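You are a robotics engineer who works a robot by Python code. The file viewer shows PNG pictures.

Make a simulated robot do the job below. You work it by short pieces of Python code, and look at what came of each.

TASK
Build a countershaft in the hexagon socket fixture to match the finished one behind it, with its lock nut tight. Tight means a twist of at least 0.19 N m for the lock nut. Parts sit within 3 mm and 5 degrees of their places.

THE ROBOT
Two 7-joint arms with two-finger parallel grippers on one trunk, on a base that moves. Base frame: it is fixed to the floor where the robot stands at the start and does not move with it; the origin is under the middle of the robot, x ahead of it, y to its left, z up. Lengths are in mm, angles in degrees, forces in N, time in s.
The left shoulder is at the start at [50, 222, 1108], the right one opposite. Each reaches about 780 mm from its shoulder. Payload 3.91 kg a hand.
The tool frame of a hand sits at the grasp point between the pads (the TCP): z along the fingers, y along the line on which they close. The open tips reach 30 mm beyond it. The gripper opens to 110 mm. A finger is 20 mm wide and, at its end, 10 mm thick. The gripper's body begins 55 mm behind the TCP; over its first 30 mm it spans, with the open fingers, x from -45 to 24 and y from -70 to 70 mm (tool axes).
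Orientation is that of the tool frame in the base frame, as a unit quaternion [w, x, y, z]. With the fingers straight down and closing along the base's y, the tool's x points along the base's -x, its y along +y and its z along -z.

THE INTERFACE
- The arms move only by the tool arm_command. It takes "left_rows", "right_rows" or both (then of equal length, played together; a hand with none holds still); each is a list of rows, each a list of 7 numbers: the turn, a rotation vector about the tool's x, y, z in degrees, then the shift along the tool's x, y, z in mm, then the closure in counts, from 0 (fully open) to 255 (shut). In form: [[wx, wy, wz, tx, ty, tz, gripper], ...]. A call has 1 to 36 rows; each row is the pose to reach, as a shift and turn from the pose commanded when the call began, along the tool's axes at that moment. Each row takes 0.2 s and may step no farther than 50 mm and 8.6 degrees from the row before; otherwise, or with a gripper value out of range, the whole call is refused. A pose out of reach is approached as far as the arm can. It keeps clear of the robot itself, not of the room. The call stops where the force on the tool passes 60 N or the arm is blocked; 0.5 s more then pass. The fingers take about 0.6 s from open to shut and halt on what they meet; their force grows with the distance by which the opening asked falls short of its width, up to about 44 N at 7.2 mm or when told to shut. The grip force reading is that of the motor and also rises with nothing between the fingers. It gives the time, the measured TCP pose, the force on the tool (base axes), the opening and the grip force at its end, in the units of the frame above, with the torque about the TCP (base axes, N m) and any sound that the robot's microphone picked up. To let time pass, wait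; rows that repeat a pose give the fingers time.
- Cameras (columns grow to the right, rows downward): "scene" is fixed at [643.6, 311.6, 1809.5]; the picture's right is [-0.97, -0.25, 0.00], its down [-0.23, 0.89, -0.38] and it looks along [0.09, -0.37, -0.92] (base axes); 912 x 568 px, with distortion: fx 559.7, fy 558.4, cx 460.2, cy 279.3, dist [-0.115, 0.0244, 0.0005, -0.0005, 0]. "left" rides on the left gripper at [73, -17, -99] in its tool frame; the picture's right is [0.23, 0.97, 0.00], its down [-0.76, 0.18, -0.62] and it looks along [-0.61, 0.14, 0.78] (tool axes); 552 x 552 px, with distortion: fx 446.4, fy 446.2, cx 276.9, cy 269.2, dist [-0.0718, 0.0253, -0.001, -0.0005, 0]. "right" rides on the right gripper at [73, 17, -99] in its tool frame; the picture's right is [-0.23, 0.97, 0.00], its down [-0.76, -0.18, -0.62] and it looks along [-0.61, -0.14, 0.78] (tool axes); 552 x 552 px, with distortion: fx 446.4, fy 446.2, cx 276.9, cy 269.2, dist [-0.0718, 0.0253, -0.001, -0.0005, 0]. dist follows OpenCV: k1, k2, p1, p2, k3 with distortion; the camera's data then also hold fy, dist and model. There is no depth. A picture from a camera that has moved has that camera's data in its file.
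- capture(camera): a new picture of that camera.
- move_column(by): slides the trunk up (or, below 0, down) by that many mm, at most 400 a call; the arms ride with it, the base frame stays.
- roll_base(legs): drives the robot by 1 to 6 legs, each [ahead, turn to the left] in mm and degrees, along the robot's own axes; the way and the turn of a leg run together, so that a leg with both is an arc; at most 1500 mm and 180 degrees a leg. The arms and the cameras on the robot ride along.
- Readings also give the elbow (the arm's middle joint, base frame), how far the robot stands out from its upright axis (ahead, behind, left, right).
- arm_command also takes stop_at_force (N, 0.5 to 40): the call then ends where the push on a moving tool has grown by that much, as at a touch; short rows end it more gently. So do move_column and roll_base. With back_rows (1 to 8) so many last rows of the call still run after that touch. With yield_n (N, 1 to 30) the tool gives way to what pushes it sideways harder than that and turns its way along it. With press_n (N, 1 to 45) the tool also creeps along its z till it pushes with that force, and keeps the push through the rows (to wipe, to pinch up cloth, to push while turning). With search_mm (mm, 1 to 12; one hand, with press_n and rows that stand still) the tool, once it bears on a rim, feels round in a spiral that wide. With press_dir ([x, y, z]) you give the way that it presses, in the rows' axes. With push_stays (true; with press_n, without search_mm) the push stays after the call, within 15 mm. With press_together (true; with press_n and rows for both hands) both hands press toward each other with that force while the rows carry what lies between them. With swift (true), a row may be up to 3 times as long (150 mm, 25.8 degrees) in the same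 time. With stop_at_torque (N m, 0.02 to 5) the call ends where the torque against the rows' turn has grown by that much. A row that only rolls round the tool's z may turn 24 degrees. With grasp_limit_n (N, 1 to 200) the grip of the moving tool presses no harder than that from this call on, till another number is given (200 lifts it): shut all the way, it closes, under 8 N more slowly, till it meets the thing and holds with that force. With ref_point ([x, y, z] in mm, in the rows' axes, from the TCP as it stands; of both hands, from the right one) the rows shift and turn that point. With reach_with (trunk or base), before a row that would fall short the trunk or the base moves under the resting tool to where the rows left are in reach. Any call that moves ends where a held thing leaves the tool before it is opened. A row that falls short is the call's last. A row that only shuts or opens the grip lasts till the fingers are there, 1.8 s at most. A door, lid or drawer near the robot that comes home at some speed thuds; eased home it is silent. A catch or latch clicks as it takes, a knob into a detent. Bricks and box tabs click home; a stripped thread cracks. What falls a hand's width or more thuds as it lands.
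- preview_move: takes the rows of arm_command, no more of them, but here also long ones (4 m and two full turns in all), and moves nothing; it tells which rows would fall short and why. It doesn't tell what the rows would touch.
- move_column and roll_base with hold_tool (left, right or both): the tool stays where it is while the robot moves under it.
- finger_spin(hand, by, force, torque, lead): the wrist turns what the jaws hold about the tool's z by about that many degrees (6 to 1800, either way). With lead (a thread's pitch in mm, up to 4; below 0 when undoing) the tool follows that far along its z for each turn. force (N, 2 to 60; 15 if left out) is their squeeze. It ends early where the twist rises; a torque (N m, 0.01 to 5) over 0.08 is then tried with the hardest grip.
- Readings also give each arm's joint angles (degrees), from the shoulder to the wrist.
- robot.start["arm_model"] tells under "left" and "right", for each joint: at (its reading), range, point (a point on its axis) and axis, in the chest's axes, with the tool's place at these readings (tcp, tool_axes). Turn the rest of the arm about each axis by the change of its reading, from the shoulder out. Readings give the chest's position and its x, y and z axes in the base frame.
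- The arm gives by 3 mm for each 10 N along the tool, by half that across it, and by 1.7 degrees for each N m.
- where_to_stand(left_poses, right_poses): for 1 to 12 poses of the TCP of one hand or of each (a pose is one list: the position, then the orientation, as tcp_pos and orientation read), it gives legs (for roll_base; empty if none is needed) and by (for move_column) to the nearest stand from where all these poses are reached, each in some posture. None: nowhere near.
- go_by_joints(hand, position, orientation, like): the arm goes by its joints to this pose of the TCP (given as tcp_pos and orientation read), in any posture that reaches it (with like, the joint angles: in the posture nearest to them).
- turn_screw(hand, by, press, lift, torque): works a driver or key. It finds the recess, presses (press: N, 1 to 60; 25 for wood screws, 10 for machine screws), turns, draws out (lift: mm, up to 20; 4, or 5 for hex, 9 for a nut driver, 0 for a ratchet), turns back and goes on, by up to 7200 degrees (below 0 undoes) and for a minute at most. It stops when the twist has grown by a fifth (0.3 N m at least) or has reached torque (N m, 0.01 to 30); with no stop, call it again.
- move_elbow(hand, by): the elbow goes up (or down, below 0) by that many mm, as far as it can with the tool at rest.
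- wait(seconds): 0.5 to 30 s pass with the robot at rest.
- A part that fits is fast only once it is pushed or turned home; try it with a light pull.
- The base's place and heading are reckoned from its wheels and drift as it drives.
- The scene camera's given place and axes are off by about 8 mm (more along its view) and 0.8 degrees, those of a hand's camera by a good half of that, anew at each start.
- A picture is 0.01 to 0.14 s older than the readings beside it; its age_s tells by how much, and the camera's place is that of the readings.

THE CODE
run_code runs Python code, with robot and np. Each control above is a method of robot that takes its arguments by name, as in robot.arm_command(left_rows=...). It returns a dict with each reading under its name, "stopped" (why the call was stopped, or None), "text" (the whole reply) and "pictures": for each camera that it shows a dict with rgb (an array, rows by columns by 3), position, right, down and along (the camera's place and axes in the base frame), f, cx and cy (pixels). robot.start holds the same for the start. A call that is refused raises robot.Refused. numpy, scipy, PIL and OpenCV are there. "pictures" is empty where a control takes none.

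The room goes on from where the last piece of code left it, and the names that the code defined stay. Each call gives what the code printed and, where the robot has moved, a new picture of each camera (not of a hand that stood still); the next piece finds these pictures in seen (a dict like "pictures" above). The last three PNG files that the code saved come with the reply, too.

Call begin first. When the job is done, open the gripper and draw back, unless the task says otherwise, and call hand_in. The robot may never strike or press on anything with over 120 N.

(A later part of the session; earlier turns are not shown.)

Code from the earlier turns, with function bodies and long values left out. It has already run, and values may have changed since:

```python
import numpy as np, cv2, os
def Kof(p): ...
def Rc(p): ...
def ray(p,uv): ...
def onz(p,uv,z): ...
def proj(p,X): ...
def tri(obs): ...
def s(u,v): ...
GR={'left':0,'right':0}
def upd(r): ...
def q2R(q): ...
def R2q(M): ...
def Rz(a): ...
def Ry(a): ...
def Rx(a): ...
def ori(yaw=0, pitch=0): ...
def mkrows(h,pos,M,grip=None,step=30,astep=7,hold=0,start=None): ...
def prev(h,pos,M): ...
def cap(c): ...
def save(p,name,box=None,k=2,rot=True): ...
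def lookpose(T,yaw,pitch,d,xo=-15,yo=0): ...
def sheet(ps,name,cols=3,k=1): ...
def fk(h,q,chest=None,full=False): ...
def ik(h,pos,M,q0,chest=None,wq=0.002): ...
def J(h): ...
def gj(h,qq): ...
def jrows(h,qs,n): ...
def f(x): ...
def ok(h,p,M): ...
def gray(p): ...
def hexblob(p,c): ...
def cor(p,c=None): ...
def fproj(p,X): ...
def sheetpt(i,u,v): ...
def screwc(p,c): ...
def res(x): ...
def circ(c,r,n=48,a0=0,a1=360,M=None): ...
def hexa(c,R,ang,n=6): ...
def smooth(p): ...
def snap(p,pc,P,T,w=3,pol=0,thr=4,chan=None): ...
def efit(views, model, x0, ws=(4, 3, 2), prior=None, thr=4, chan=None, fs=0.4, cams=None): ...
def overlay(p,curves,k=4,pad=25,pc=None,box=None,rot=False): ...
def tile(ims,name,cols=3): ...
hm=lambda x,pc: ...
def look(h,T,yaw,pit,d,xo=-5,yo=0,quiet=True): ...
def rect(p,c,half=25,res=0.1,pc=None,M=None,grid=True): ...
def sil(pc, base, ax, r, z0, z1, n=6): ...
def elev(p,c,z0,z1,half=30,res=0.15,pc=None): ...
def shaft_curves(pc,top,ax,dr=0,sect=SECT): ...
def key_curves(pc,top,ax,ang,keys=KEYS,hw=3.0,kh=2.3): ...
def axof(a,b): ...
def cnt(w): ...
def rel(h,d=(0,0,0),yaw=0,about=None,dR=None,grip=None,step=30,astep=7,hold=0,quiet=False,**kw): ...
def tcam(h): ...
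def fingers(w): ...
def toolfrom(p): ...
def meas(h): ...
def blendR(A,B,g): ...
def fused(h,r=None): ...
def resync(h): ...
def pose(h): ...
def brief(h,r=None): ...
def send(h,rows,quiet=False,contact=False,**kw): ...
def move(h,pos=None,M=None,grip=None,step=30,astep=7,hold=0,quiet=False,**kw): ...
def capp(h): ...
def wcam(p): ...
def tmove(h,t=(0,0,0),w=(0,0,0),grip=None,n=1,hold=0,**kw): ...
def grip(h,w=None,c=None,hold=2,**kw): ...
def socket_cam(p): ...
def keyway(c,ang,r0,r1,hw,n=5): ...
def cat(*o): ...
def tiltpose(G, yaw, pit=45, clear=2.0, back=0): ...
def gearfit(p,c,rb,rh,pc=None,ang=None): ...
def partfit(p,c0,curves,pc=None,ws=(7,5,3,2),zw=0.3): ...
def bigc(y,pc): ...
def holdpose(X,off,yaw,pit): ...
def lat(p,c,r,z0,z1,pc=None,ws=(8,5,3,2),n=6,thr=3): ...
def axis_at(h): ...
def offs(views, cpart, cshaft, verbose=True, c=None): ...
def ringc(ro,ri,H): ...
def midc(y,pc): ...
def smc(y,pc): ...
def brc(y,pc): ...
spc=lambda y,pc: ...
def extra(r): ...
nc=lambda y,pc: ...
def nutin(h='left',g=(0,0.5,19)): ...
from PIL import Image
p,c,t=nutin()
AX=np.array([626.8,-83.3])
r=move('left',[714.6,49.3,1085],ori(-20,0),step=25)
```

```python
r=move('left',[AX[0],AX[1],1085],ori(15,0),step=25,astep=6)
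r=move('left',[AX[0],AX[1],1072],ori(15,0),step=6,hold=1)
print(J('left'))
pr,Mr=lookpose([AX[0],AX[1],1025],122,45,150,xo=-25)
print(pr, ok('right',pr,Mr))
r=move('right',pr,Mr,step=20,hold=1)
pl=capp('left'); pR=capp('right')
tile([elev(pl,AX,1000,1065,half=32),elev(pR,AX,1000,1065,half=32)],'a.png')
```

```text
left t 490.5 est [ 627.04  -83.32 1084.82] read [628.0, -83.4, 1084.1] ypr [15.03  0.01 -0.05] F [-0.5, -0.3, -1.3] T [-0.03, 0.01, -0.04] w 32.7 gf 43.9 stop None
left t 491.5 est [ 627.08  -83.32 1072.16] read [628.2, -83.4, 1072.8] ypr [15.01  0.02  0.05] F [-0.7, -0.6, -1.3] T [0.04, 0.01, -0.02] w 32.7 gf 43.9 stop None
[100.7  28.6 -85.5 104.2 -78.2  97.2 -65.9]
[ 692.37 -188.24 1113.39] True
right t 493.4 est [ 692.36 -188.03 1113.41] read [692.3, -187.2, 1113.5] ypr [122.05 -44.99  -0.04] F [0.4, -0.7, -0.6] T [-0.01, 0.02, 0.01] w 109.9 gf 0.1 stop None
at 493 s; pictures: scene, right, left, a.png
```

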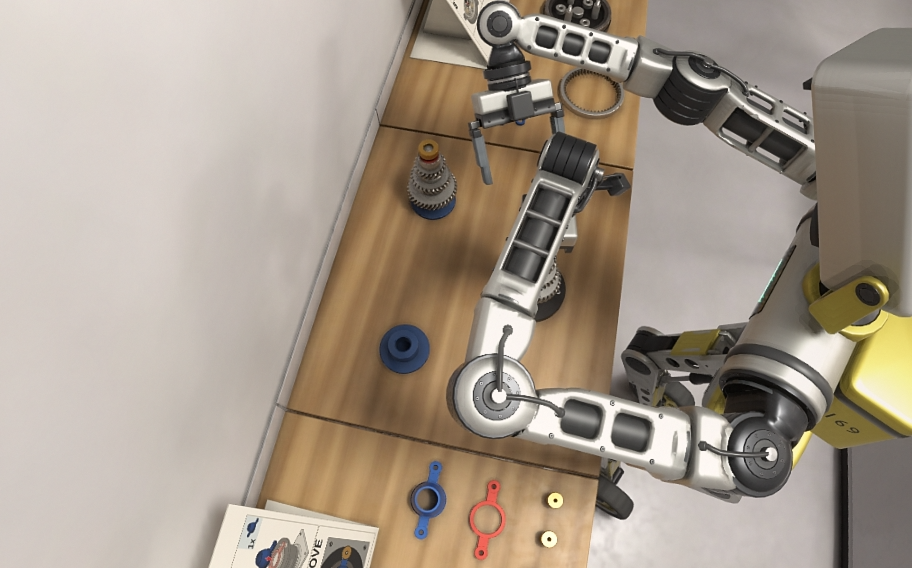

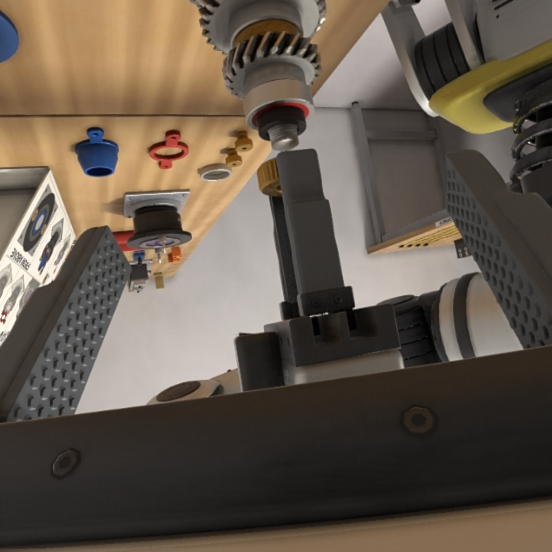

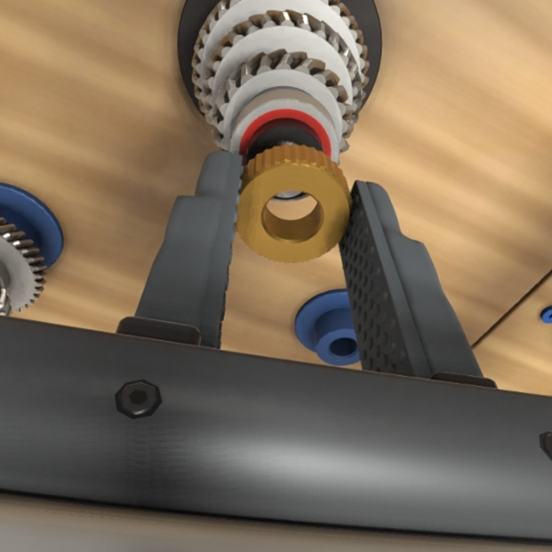

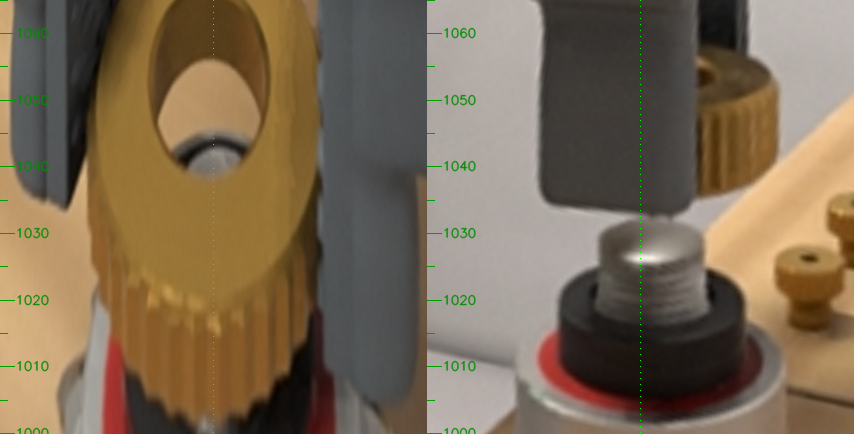

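```python
def rdir(p):
    pc=cor(p); v=AX-pc['position'][:2]; v/=np.linalg.norm(v); return np.array([v[1],-v[0]])
print(rdir(pl),rdir(pR))
A=np.array([rdir(pl),rdir(pR)]); d=np.linalg.solve(A,[0.3,-1.5]); print(d)
r=rel('left',(d[0],d[1],-6),step=3,hold=2)
pl=capp('left'); pR=capp('right')
tile([elev(pl,AX,960,1065,half=32),elev(pR,AX,960,1065,half=32)],'a.png')
```

```text
[ 0.51 -0.86] [0.88 0.47]
[-1.15 -1.04]
left t 494.5 est [ 625.91  -84.28 1066.13] read [625.8, -84.0, 1066.0] ypr [15.02  0.03  0.09] F [0.9, -0.8, 0.3] T [0.0, 0.02, -0.01] w 32.7 gf 43.8 stop None
   > left_mean force: [0.22, 0.09, -0.8]
   > right_mean force: [0.02, 0.13, 0.28]
at 495 s; pictures: scene, left, a.png
```

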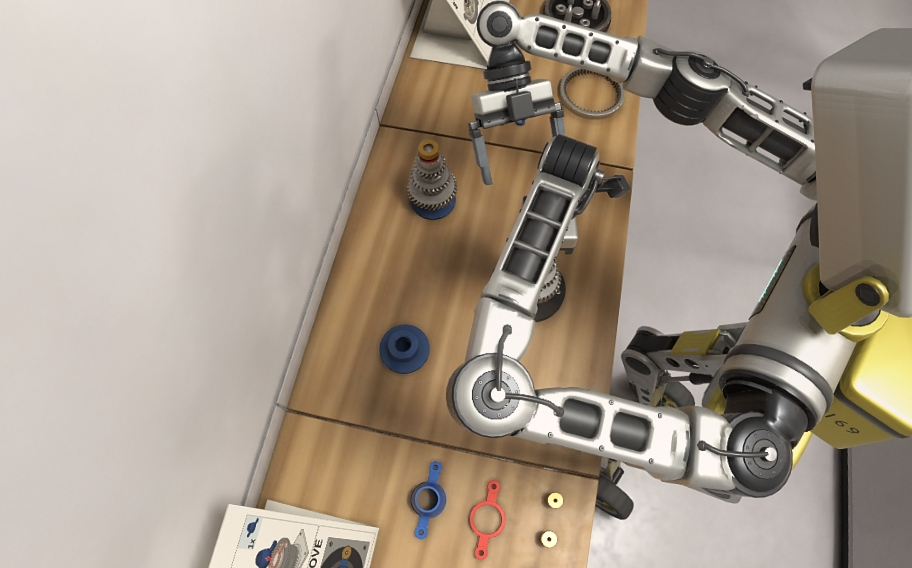

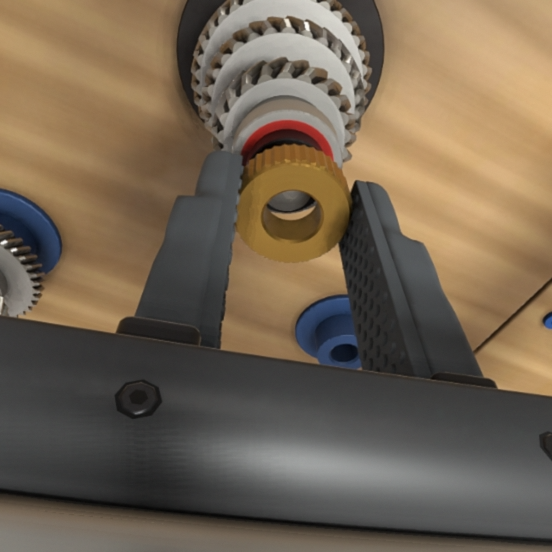

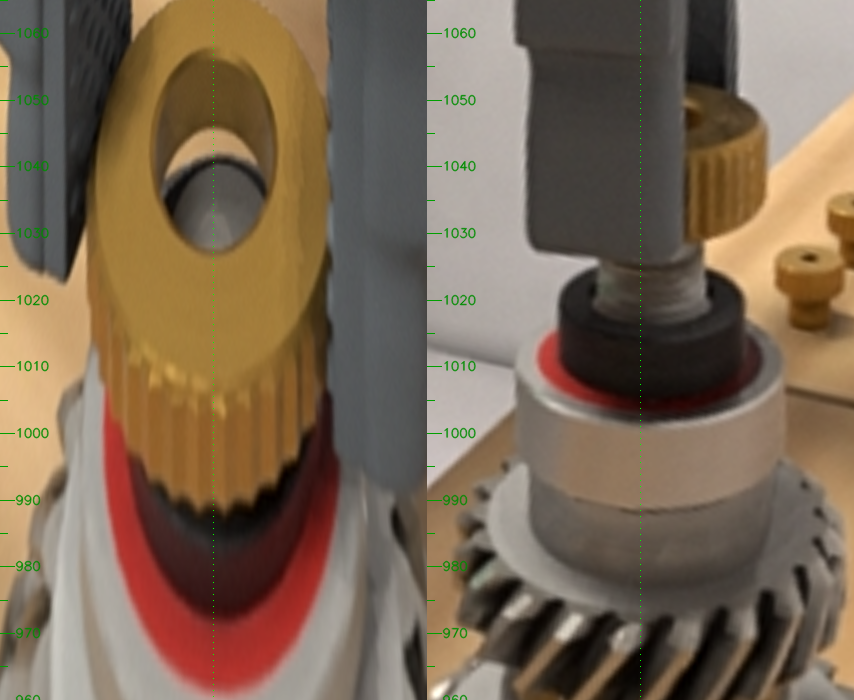

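```python
A=np.array([rdir(pl),rdir(pR)]); d=np.linalg.solve(A,[0.6,0.2]); print(d)
r=rel('left',(d[0],d[1],-2),step=3,hold=1)
r=rel('left',(0,0,-10),step=0.8,stop_at_force=4,contact=True)
pl=capp('left'); pR=capp('right')
tile([elev(pl,AX,960,1065,half=32),elev(pR,AX,960,1065,half=32)],'a.png')
```

```text
[ 0.46 -0.43]
left t 495.0 est [ 626.57  -84.87 1063.68] read [627.4, -85.5, 1061.9] ypr [15.03  0.04  0.12] F [-0.2, 0.1, -0.6] T [0.02, 0.01, 0.0] w 32.7 gf 43.9 stop None
left t 497.3 est [ 626.3  -83.8 1059.2] read [626.3, -83.8, 1059.2] ypr [15.06 -0.03  0.23] F [1.0, 0.9, 0.6] T [0.01, -0.02, 0.02] w 32.7 gf 44.4 stop stopped in row 9 (left hand): the force on the tool changed by as much as was asked; the commanded pose now lies on the row's line, as far along as the tool got
   > stopped in row 9 (left hand): the force on the tool changed by as much as was asked; the commanded pose now lies on the row's line, as far along as the tool got
at 497 s; pictures: scene, left, a.png
```

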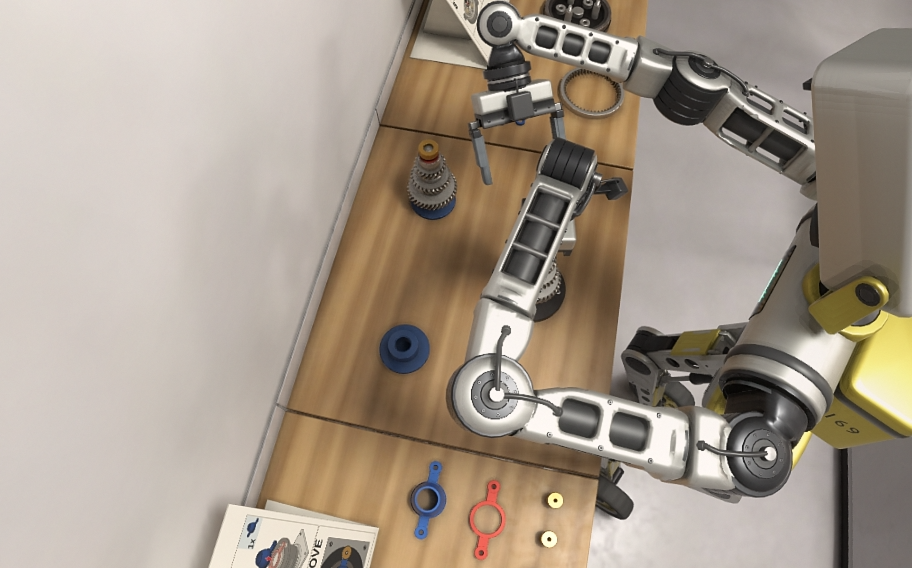

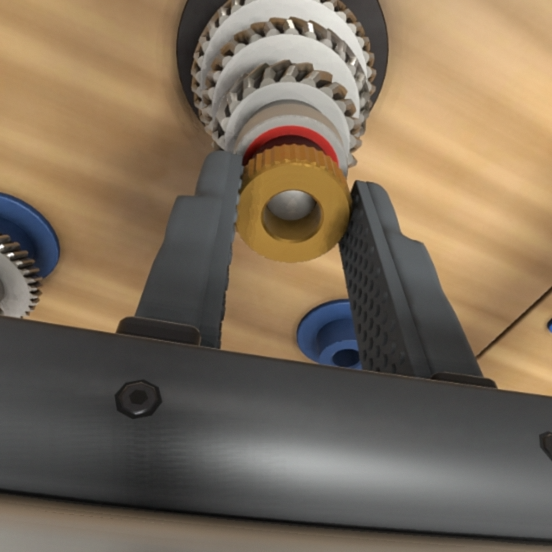

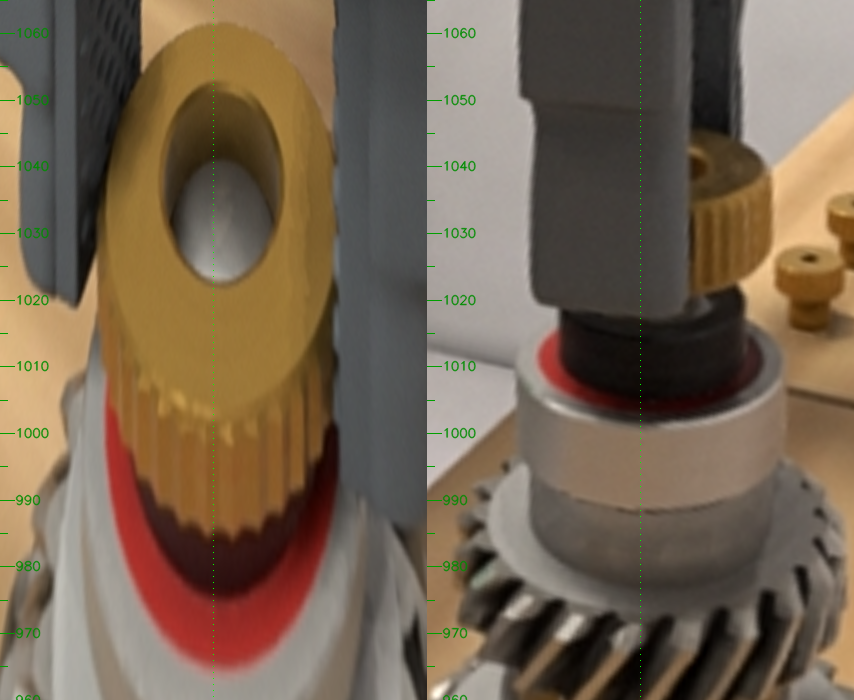

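```python
pr,Mr=pose('right')
tgt=pr+np.array([0.40*65,-0.92*65,0])
print(ok('right',tgt,Mr))
r=move('right',tgt,Mr,step=20,hold=1)
r=tmove('left',w=(0,0,-90),n=10,hold=1,press_n=4)
print(r['text'])
pl=capp('left'); pR=capp('right')
tile([elev(pl,AX,985,1065,half=32),elev(pR,AX,985,1065,half=32)],'a.png')
```

```text
NOT [ 718. -248. 1113.] right hand would fall short: row 1, 2 (row 1: joint 6 at its end (1 is at the shoulder); short by 28.0 mm and 0.0 degrees; no clear posture reaches the last pose from here; it does with the base 100.0 mm ahead and 0.0 to the left; it does with the tool turned by [11.0, -18.0, -21.0] degrees about the base axes; with reach_with the robot looks for a place from which the rows are in reach)
False
right t 498.3 est [ 695.1 -196.5 1115.6] read [695.1, -196.5, 1115.6] ypr [122.26 -44.85  -0.26] F [-0.2, 0.0, 0.5] T [0.0, 0.02, -0.02] w 109.9 gf 0.2 stop None
   > right hand out of reach, approached as far as the arm can: row 1 (row 1: joint 5, 6 at its end (1 is at the shoulder); short by 7.0 mm and 0.0 degrees)
left t 500.7 est [ 627.9  -86.4 1057.3] read [627.9, -86.4, 1057.3] ypr [104.22  -0.05  -0.25] F [5.5, -0.6, 2.5] T [0.02, -0.09, -0.49] w 33.1 gf 43.9 stop None
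time_s: 500.7
left_tcp_pos: [627.9, -86.4, 1057.3]
left_orientation: [-0.002, 0.789, -0.614, 0.001]
left_contact_force: [5.5, -0.6, 2.5]
left_torque: [0.02, -0.09, -0.49]
left_width: 33.1
left_grasp_force: 43.9
left_joint angles: [101.9, 28.5, -90.0, 105.0, -78.7, 93.0, 23.2]
left_elbow: [652.4, 201.3, 1229.6]
right_tcp_pos: [694.6, -197.2, 1114.9]
right_orientation: [-0.185, 0.809, -0.448, -0.332]
right_contact_force: [-0.1, 0.7, 0.4]
right_torque: [0.0, 0.01, 0.01]
right_width: 109.9
right_grasp_force: 0.1
right_joint angles: [101.2, -6.2, -114.8, 16.8, 158.8, -115.1, -112.3]
right_elbow: [476.3, -290.0, 1223.2]
left joints allow a turn about the tool's z of: [190.0, -150.0]
trunk travel left (down, up): [-414.0, 69.0]
robot x, y, heading: [230.1, -0.5, -22.5]
stands out: [670.0, 293.0, 401.0, 293.0]
chest position: [229.0, -0.4, 1174.0]
chest axes: [[0.9255, -0.3787, -0.0005], [0.3787, 0.9255, -0.0001], [0.0005, -0.0001, 1.0]]
stops so far: 1
at 501 s; pictures: scene, right, left, a.png
```

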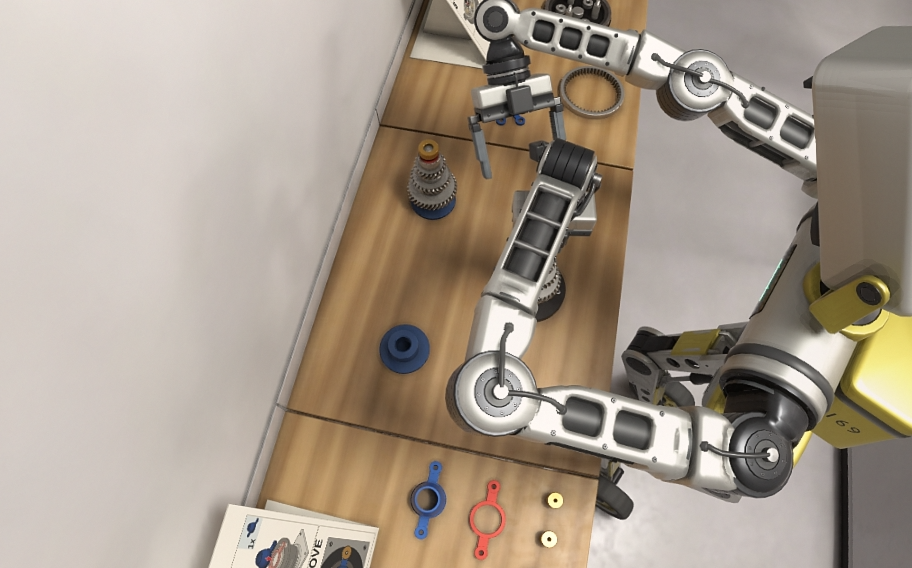

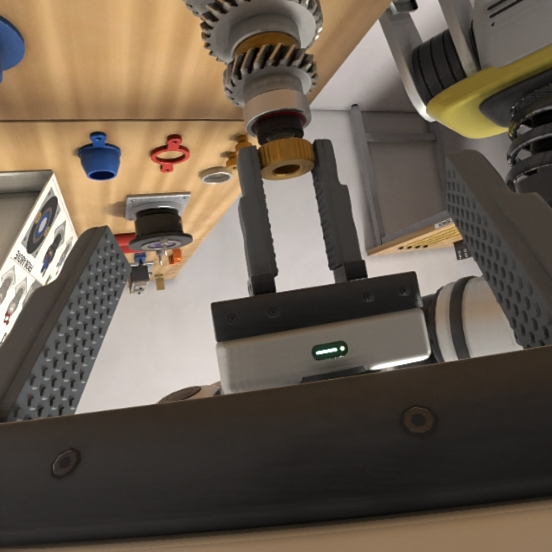

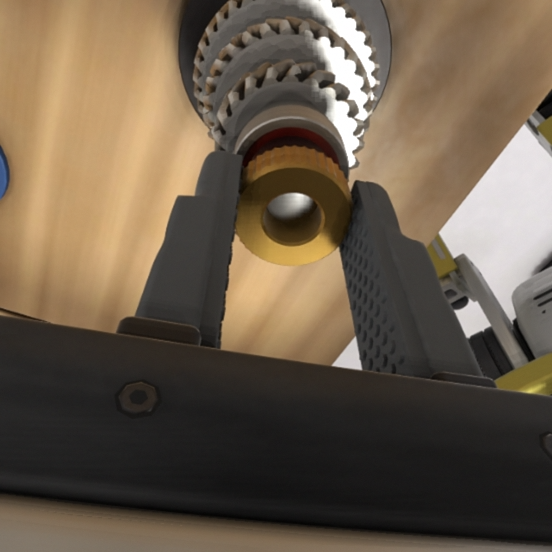

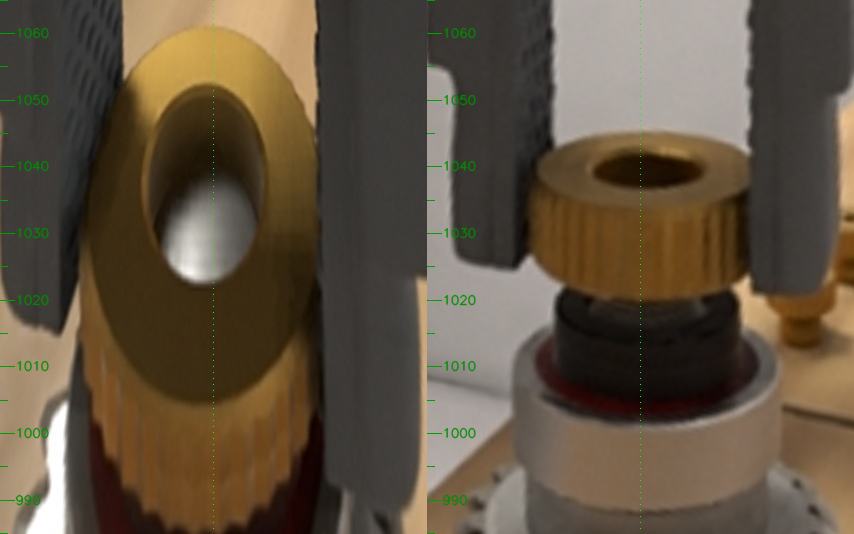

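```python
for i in range(4):
    r=tmove('left',w=(0,0,10),t=(0,0,0.04),n=2,hold=2,contact=True)
pl=capp('left'); pR=capp('right')
tile([elev(pl,AX,985,1065,half=32),elev(pR,AX,985,1065,half=32)],'a.png')
```

```text
left t 501.6 est [ 627.9   -86.4  1057.26] read [627.8, -86.3, 1057.3] ypr [94.22 -0.09 -0.24] F [3.7, -1.4, 4.5] T [0.12, -0.11, 0.04] w 33.0 gf 43.2 stop None
   > left_mean force: [4.28, -1.46, 4.49]
   > right_mean force: [0.28, 0.21, -0.31]
left t 502.5 est [ 627.9   -86.4  1057.22] read [627.8, -86.2, 1057.3] ypr [84.22 -0.13 -0.22] F [2.2, -1.4, 2.0] T [0.09, -0.2, 0.05] w 33.0 gf 43.4 stop None
   > left_mean force: [2.64, -2.09, 2.33]
   > right_mean force: [-0.03, -0.13, -0.09]
left t 503.4 est [ 627.9   -86.4  1057.18] read [627.7, -86.2, 1057.2] ypr [74.22 -0.17 -0.19] F [2.4, -2.5, 2.3] T [0.03, -0.19, 0.01] w 33.0 gf 43.4 stop None
   > left_mean force: [1.99, -2.71, 2.18]
   > right_mean force: [-0.09, -0.2, 0.09]
left t 504.3 est [ 627.9   -86.4  1057.14] read [627.6, -86.1, 1057.2] ypr [64.22 -0.2  -0.16] F [1.4, -2.3, 3.0] T [0.04, -0.15, 0.05] w 33.0 gf 43.3 stop None
   > left_mean force: [2.46, -2.12, 2.34]
   > right_mean force: [0.07, -0.22, 0.21]
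at 504 s; pictures: scene, left, a.png
```

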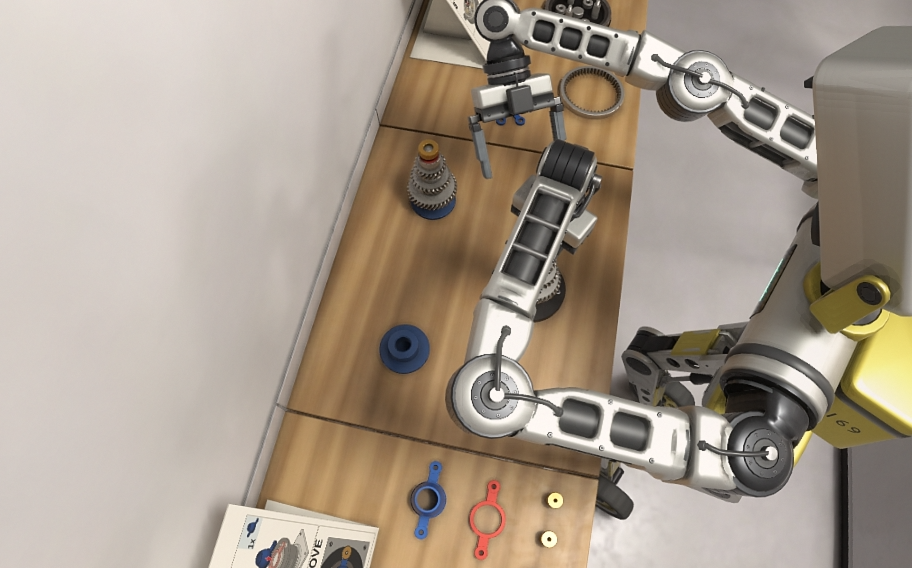

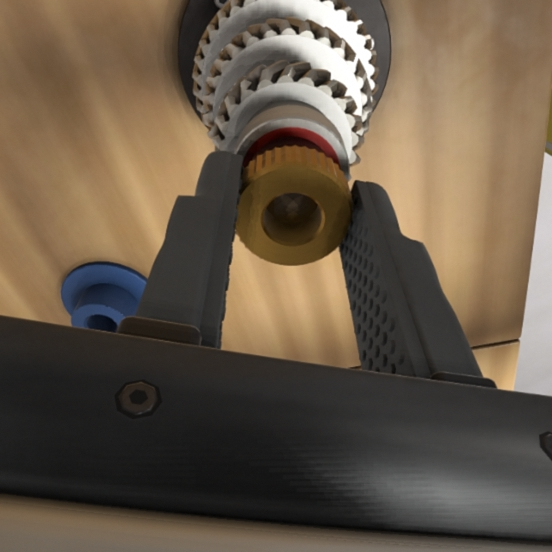

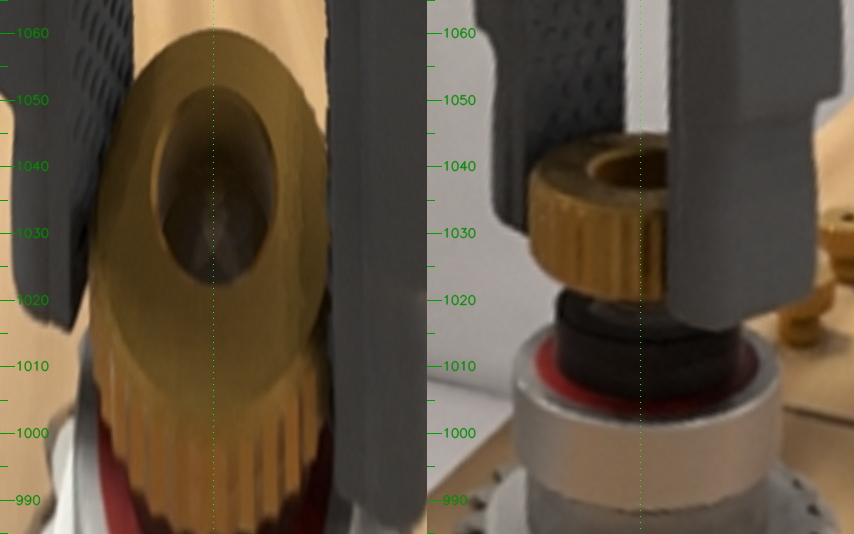

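```python
r=tmove('left',w=(0,0,135),t=(0,0,0.55),n=15,hold=2,contact=True,stop_at_torque=0.2)
print(J('left'))
pl=capp('left'); pR=capp('right')
a=elev(pR,AX,985,1065,half=32)
r=tmove('left',t=(0,0,-2.0),n=2,hold=4,contact=True)
pR=capp('right'); b=elev(pR,AX,985,1065,half=32)
r=tmove('left',t=(0,0,2.0),n=2,hold=4,contact=True)
tile([a,b],'a.png')
```

```text
left t 507.8 est [ 627.9   -86.4  1056.59] read [628.3, -84.4, 1056.1] ypr [-70.78   0.03   0.25] F [1.9, 2.2, 0.5] T [-0.02, 0.05, 0.06] w 33.0 gf 43.0 stop None
   > left_mean force: [1.78, 2.24, 1.32]
   > right_mean force: [-0.2, 0.38, -0.01]
[  94.6   28.2  -80.8  104.8  -83.   100.  -149.9]
left t 509.1 est [ 627.89  -86.4  1058.59] read [628.3, -84.5, 1056.1] ypr [-70.78   0.03   0.25] F [1.0, 2.6, -1.1] T [-0.02, 0.0, 0.04] w 33.0 gf 42.9 stop None
   > left_mean force: [2.11, 2.59, -1.05]
   > right_mean force: [0.08, -0.02, -0.04]
left t 510.4 est [ 627.9   -86.4  1056.59] read [628.3, -84.2, 1056.1] ypr [-70.78   0.03   0.25] F [3.7, 1.0, 3.2] T [-0.04, 0.01, -0.01] w 33.0 gf 42.7 stop None
   > left_mean force: [3.0, 0.63, 2.94]
   > right_mean force: [-0.02, -0.01, -0.28]
at 510 s; pictures: scene, left, a.png
```

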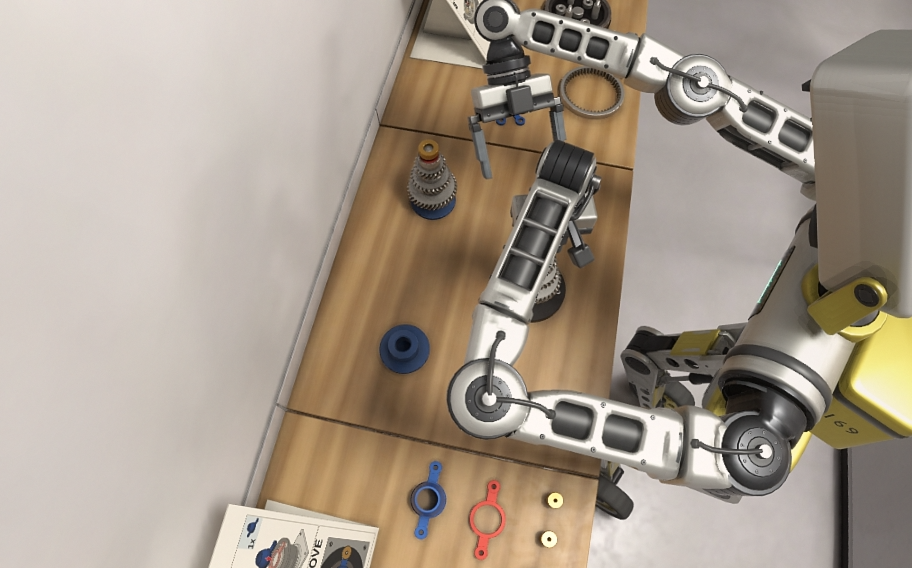

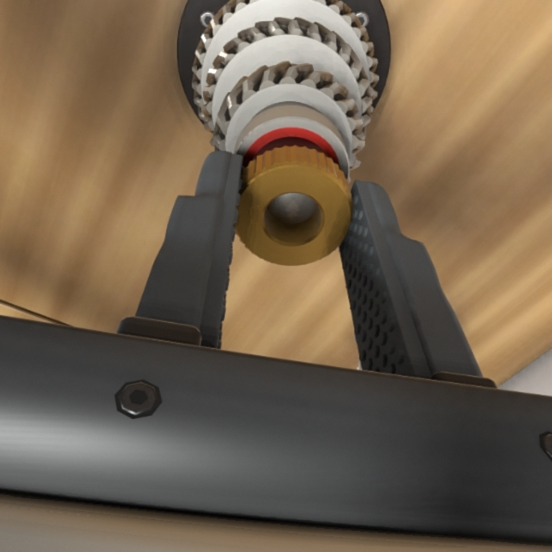

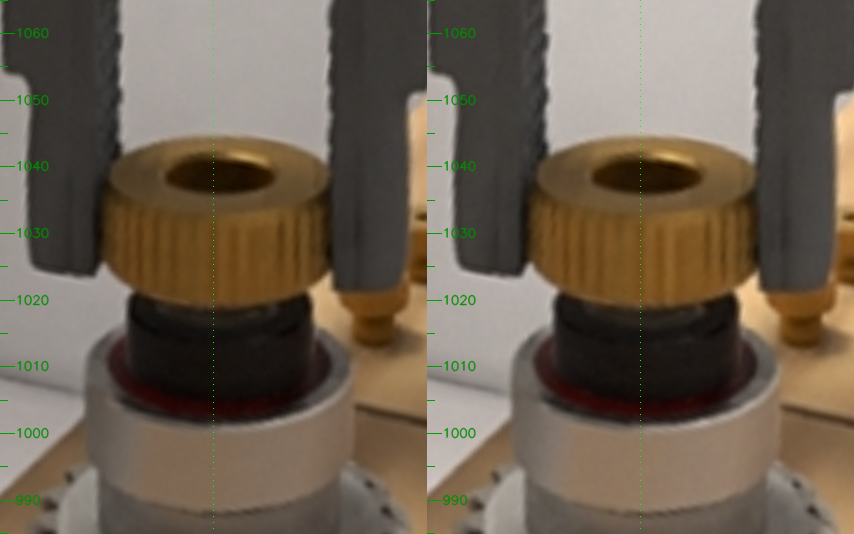

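```python
tgt=np.array([655,-240,1112.]); Mt=ori(108,42)
g=ok('right',tgt,Mt); print(g)
if g:
    r=move('right',tgt,Mt,step=15,astep=4,hold=1)
    r=grip('left',w=43,hold=3,contact=True)
    r=tmove('left',w=(0,0,-100),n=8,hold=2,contact=True)
    print(J('left'))
pl=capp('left'); pR=capp('right')
tile([elev(pl,AX,985,1065,half=32),elev(pR,AX,985,1065,half=32)],'a.png')
```

```text
True
right t 511.8 est [ 653.65 -239.7  1110.8 ] read [652.3, -239.4, 1109.6] ypr [107.94 -42.03   0.09] F [-0.4, 0.8, 0.3] T [0.03, -0.02, 0.01] w 109.9 gf 0.0 stop None
left t 513.3 est [ 627.9   -86.4  1056.59] read [628.5, -84.1, 1056.1] ypr [-70.78   0.03   0.25] F [1.4, -0.3, -0.4] T [-0.02, -0.04, -0.03] w 42.6 gf 0.0 stop None
   > left_mean force: [0.28, 0.13, -0.1]
   > right_mean force: [0.06, -0.09, -0.08]
left t 515.4 est [ 627.9   -86.4  1056.59] read [628.1, -85.9, 1055.5] ypr [29.22 -0.26 -0.02] F [-0.7, -0.4, 0.1] T [-0.01, 0.02, -0.03] w 42.6 gf 0.1 stop None
   > left_mean force: [0.4, 0.24, 0.2]
   > right_mean force: [-0.24, 0.37, 0.15]
[ 96.5  28.4 -84.3 105.1 -82.1  97.  -49.9]
at 515 s; pictures: scene, right, left, a.png
```

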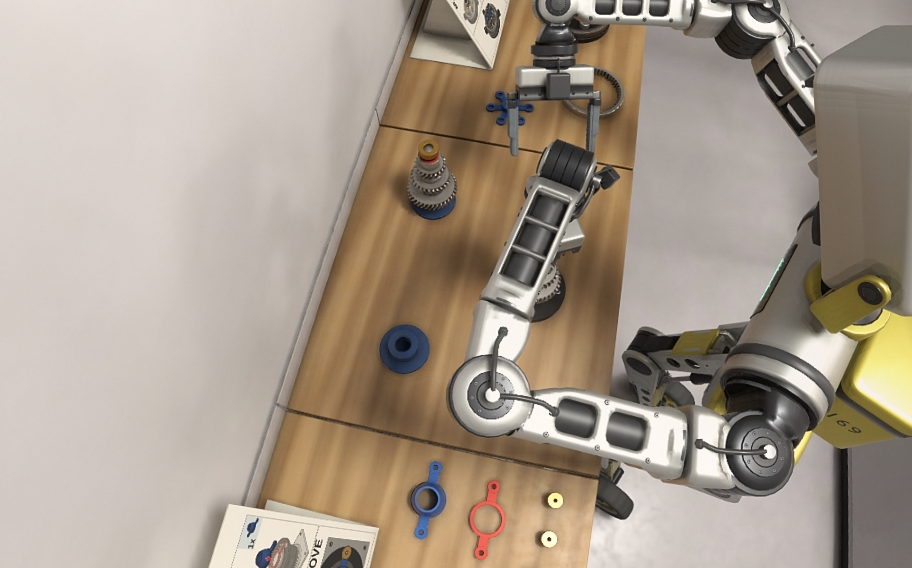

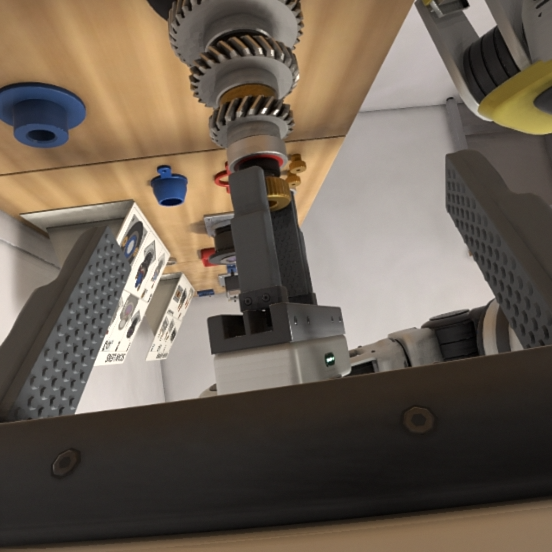

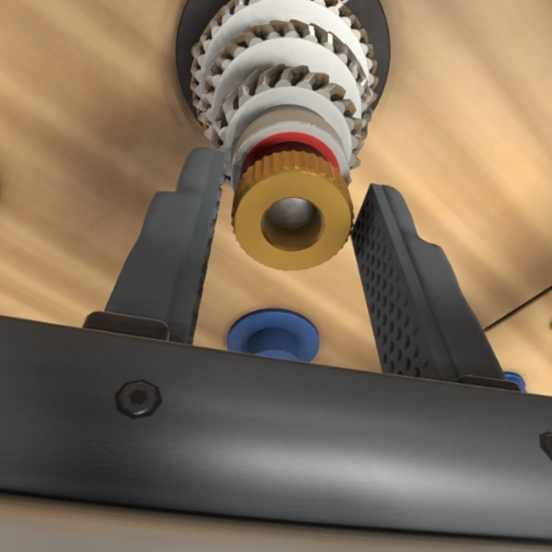

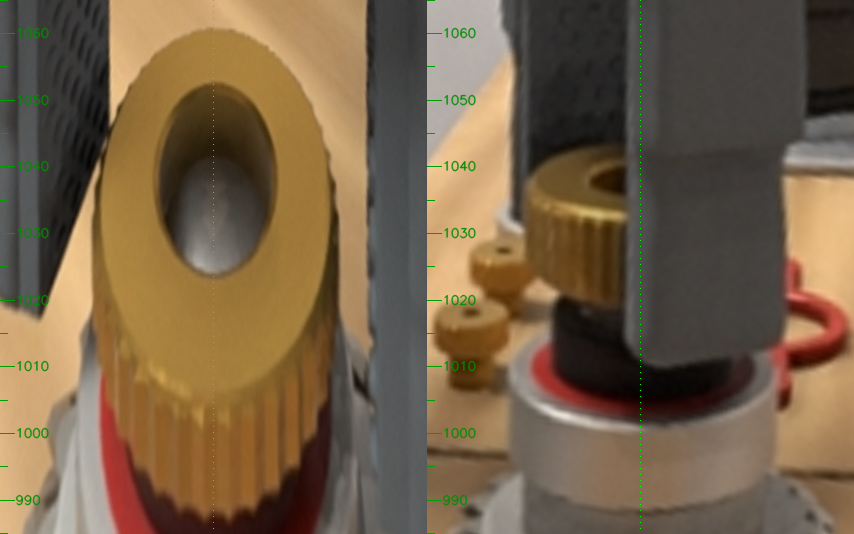

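```python
p,c,t=nutin(g=(0,0.5,17))
d=np.array([t[0]-0.0,t[1]-0.4,t[2]-17.5]); print(d)
if np.abs(d).max()<3.5:
    r=tmove('left',t=d,hold=2)
    p,c,t=nutin(g=(0,0.5,17))
    r=upd(robot.finger_spin(hand='left',by=720,force=15,lead=1.5)); print(r['text'])
    resync('left'); GR['left']=cnt(r['left_width'])
    pl=capp('left'); pR=capp('right')
    tile([elev(pl,AX,985,1065,half=32),elev(pR,AX,985,1065,half=32)],'a.png')
    p,c,t=nutin(g=(0,0.5,17))
```

```text
nut in tool [-0.91  0.67 15.01] 0.37
[-0.91  0.27 -2.49]
left t 516.1 est [ 627.28  -85.21 1058.34] read [626.0, -84.7, 1057.6] ypr [29.67 -0.14  0.05] F [0.2, 0.7, -0.3] T [-0.01, 0.01, 0.03] w 42.6 gf 0.0 stop None
   > left_mean force: [-0.17, -0.13, -0.29]
   > right_mean force: [-0.1, 0.03, 0.11]
nut in tool [-0.62 -0.46 16.94] 0.3
time_s: 565.2
left_tcp_pos: [628.3, -84.4, 1054.0]
left_orientation: [-0.005, -0.253, 0.967, 0.001]
left_contact_force: [0.2, -0.1, -0.7]
left_mean force: [-0.07, 0.06, -0.26]
left_torque: [0.0, 0.01, 0.02]
left_width: 51.3
left_grasp_force: 0.0
left_joint angles: [87.4, 27.3, -73.9, 105.0, -87.9, 104.8, -50.7]
left_elbow: [660.6, 194.6, 1168.8]
right_tcp_pos: [651.9, -239.4, 1109.3]
right_orientation: [-0.21, 0.755, -0.549, -0.292]
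right_contact_force: [0.2, -0.5, -0.3]
right_mean force: [0.27, -0.08, 0.11]
right_torque: [-0.01, -0.01, 0.03]
right_width: 109.9
right_grasp_force: 0.0
right_joint angles: [106.0, 21.7, -105.3, 60.4, 149.6, -92.1, -93.0]
right_elbow: [411.7, -410.9, 1246.2]
trunk travel left (down, up): [-417.0, 65.0]
robot x, y, heading: [230.1, -0.5, -22.5]
stands out: [623.0, 293.0, 404.0, 385.0]
chest position: [227.8, 0.2, 1175.1]
chest axes: [[0.9255, -0.3788, 0.0], [0.3788, 0.9255, 0.0], [0.0, 0.0, 1.0]]
stops so far: 1
fingers rolled: 720.0
strokes: 6
nut in tool [ 0.45  0.6  16.33] 0.3
at 565 s; pictures: scene, left, a.png
```

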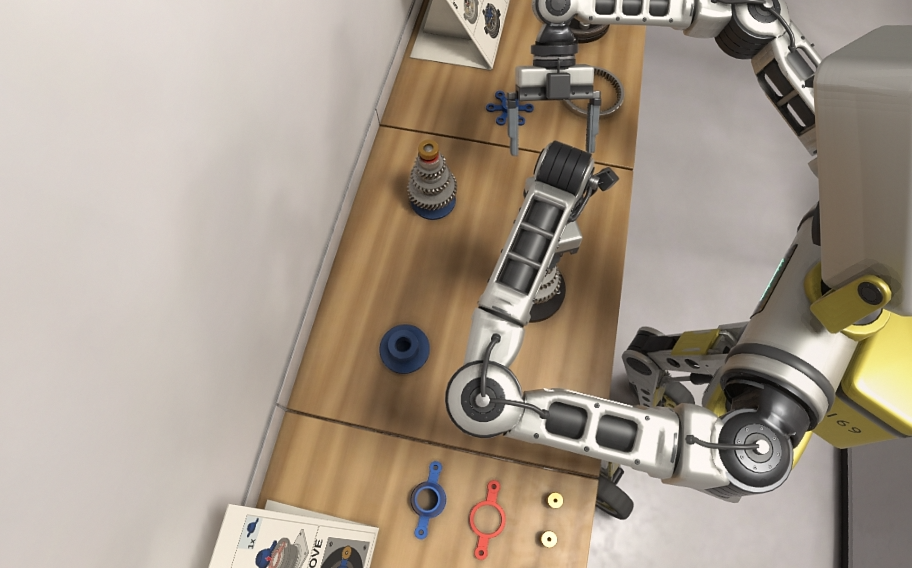

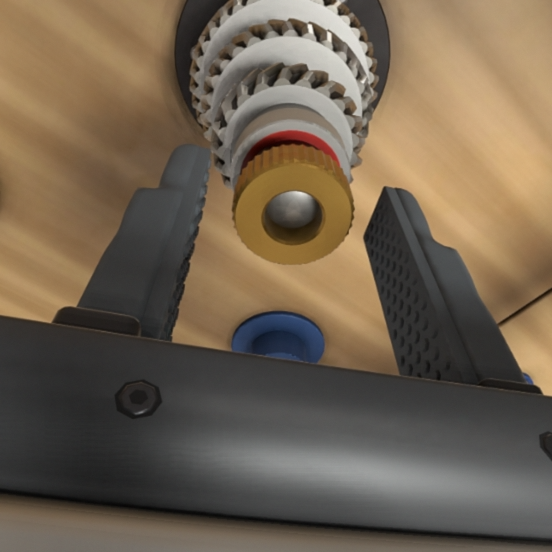

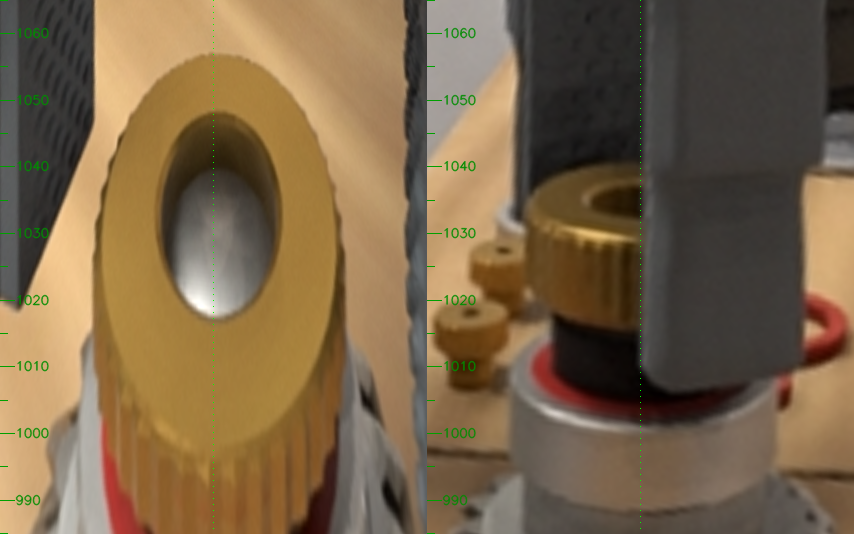

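```python
r=tmove('left',t=(0,0,-1.0),hold=1)
r=upd(robot.finger_spin(hand='left',by=1200,force=15,lead=1.5,torque=0.28)); print(r['text'])
resync('left'); GR['left']=cnt(r['left_width'])
pl=capp('left'); pR=capp('right')
tile([elev(pl,AX,985,1065,half=32),elev(pR,AX,985,1065,half=32)],'a.png')
p,c,t=nutin(g=(0,0.5,17))
```

```text
left t 565.8 est [ 627.41  -84.8  1054.74] read [627.2, -84.8, 1054.9] ypr [29.31  0.52  0.23] F [-0.2, -0.3, 0.9] T [0.01, 0.03, 0.0] w 51.3 gf 0.1 stop None
time_s: 612.1
left_tcp_pos: [628.0, -84.1, 1052.6]
left_orientation: [-0.005, -0.189, 0.982, 0.0]
left_contact_force: [-0.1, 0.1, -0.2]
left_mean force: [0.12, 0.07, -0.07]
left_torque: [0.01, 0.01, 0.01]
left_width: 50.9
left_grasp_force: 0.1
left_joint angles: [85.8, 26.9, -72.1, 104.9, -89.0, 106.2, -58.1]
left_elbow: [656.6, 190.2, 1160.6]
right_tcp_pos: [651.9, -239.4, 1109.3]
right_orientation: [-0.21, 0.755, -0.549, -0.292]
right_contact_force: [-0.2, -0.4, -1.0]
right_mean force: [-0.07, 0.08, 0.04]
right_torque: [0.01, 0.01, -0.04]
right_width: 109.9
right_grasp_force: 0.1
right_joint angles: [106.0, 21.7, -105.3, 60.4, 149.6, -92.1, -93.0]
right_elbow: [411.7, -410.9, 1246.2]
trunk travel left (down, up): [-417.0, 65.0]
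robot x, y, heading: [230.1, -0.5, -22.5]
stands out: [623.0, 293.0, 403.0, 385.0]
chest position: [227.8, 0.2, 1175.1]
chest axes: [[0.9255, -0.3788, 0.0], [0.3788, 0.9255, 0.0], [0.0, 0.0, 1.0]]
stops so far: 1
fingers rolled: 541.0
strokes: 6
stopped: the twist at the wrist rose to the torque asked for
nut in tool [ 0.66  0.53 17.63] 0.33
at 612 s; pictures: scene, left, a.png
```

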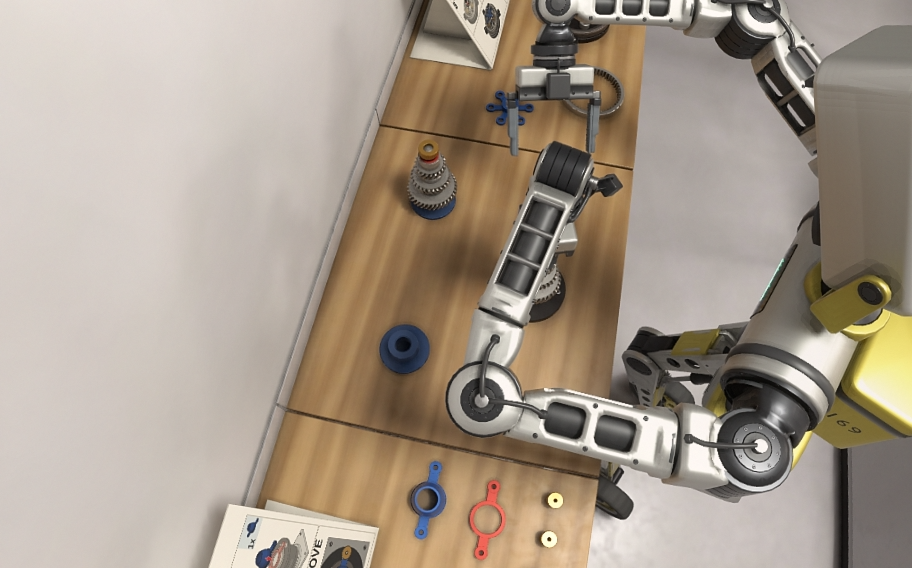

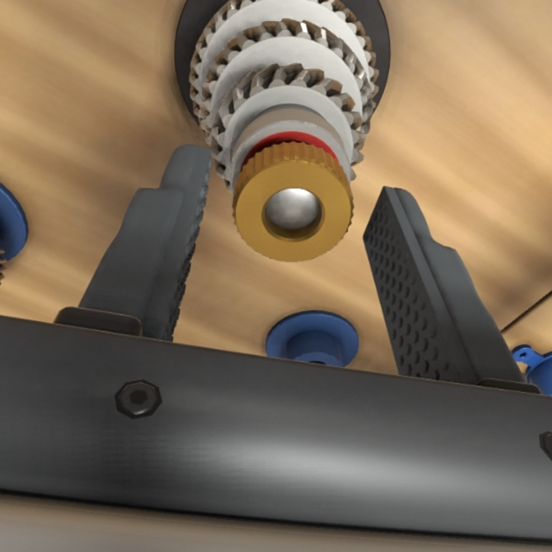

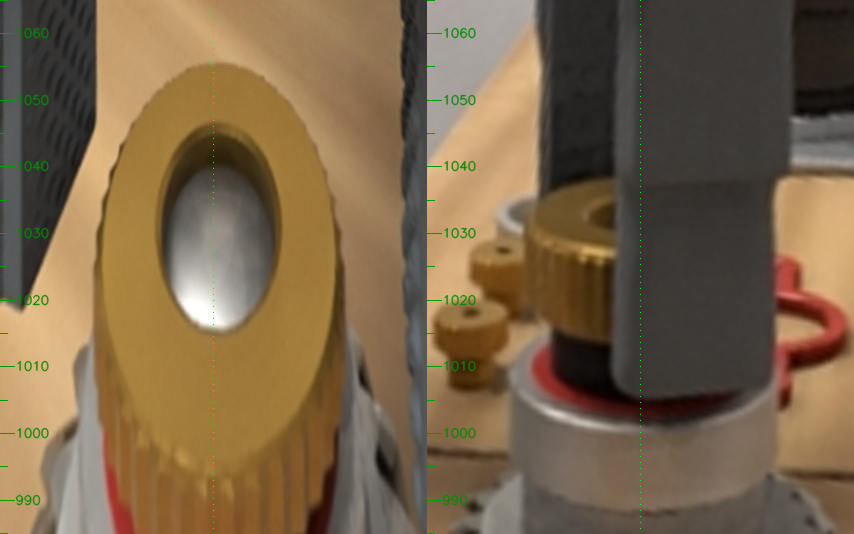

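```python
r=tmove('left',t=(0.4,0,0),hold=1)
r=grip('left',c=255,hold=4,contact=True)
def tq(n=1):
    v=[]
    for i in range(n):
        rr=robot.wait(seconds=0.5); v.append(rr['left_torque'][2])
    return np.mean(v),v
t0=tq(3); print(t0)
tot=0
for i in range(16):
    r=tmove('left',w=(0,0,1.0),hold=2,contact=True,quiet=True); tot+=1
    m,v=tq(2); print(tot, r['left_torque'], round(m,3), r['left_contact_force'], r['left_width'], [l for l in r['text'].split('\n') if 'sound' in l or 'heard' in l])
    if m>0.26: break
```

```text
left t 612.6 est [ 627.67  -84.36 1052.54] read [628.0, -84.1, 1052.6] ypr [21.84  0.53  0.09] F [0.2, -0.8, -1.0] T [-0.03, 0.0, -0.03] w 50.9 gf 0.2 stop None
left t 614.0 est [ 627.67  -84.36 1052.54] read [627.9, -84.2, 1052.6] ypr [21.84  0.53  0.09] F [0.4, -0.5, 0.4] T [0.03, 0.01, 0.0] w 32.9 gf 43.8 stop None
   > left_mean force: [0.08, -0.06, 0.08]
   > right_mean force: [-0.12, 0.02, -0.17]
(np.float64(-5.782411586589357e-19), [-0.02, 0.03, -0.01])
1 [0.0, 0.0, 0.18] 0.19 [0.4, 0.2, -0.4] 32.9 []
2 [0.05, -0.01, 0.23] 0.205 [0.9, -0.2, -0.1] 32.9 []
3 [0.02, -0.02, 0.3] 0.255 [1.5, 0.8, 0.1] 32.9 []
4 [-0.02, -0.01, 0.3] 0.295 [1.7, 0.5, -0.3] 32.9 []
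at 622 s; pictures: scene, left
```

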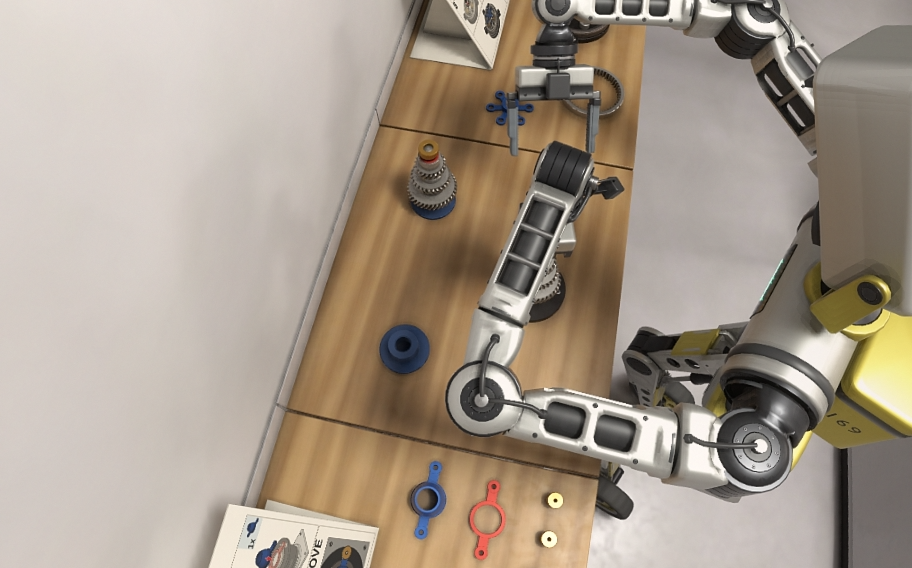

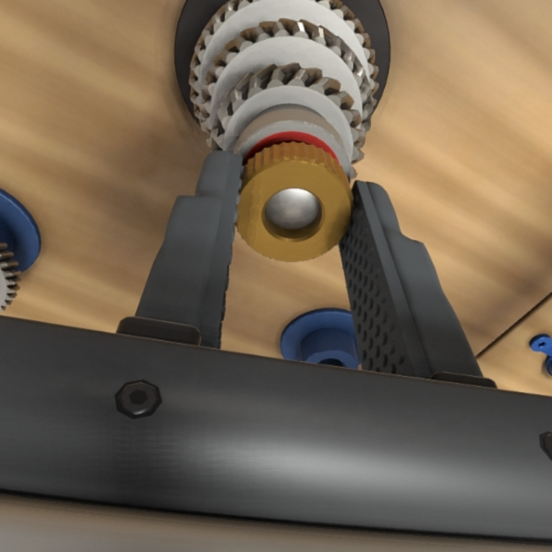

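```python
r=grip('left',w=70,hold=3,contact=True)
resync('left')
r=rel('left',(0,0,60),step=12,hold=1)
pR=capp('right'); a=elev(pR,AX,850,1050,half=60,res=0.25)
Image.fromarray(a).save('a.png')
print(pose('right')[0], cor(pR)['position'])
```

```text
left t 623.5 est [ 627.67  -84.36 1052.54] read [627.6, -84.5, 1053.7] ypr [17.84  0.53  0.06] F [-0.1, -0.3, -1.3] T [0.05, 0.01, 0.02] w 69.6 gf 0.1 stop None
   > left_mean force: [0.58, 0.17, 0.04]
   > right_mean force: [0.12, 0.12, 0.01]
left t 625.0 est [ 627.62  -84.65 1112.88] read [627.4, -84.9, 1112.2] ypr [18.3   0.48  0.08] F [-0.8, 0.0, 0.1] T [-0.02, 0.02, -0.01] w 69.6 gf 0.1 stop None
[ 653.65 -239.7  1110.8 ] [ 674.57 -362.93 1127.95]
at 625 s; pictures: scene, left, a.png
```

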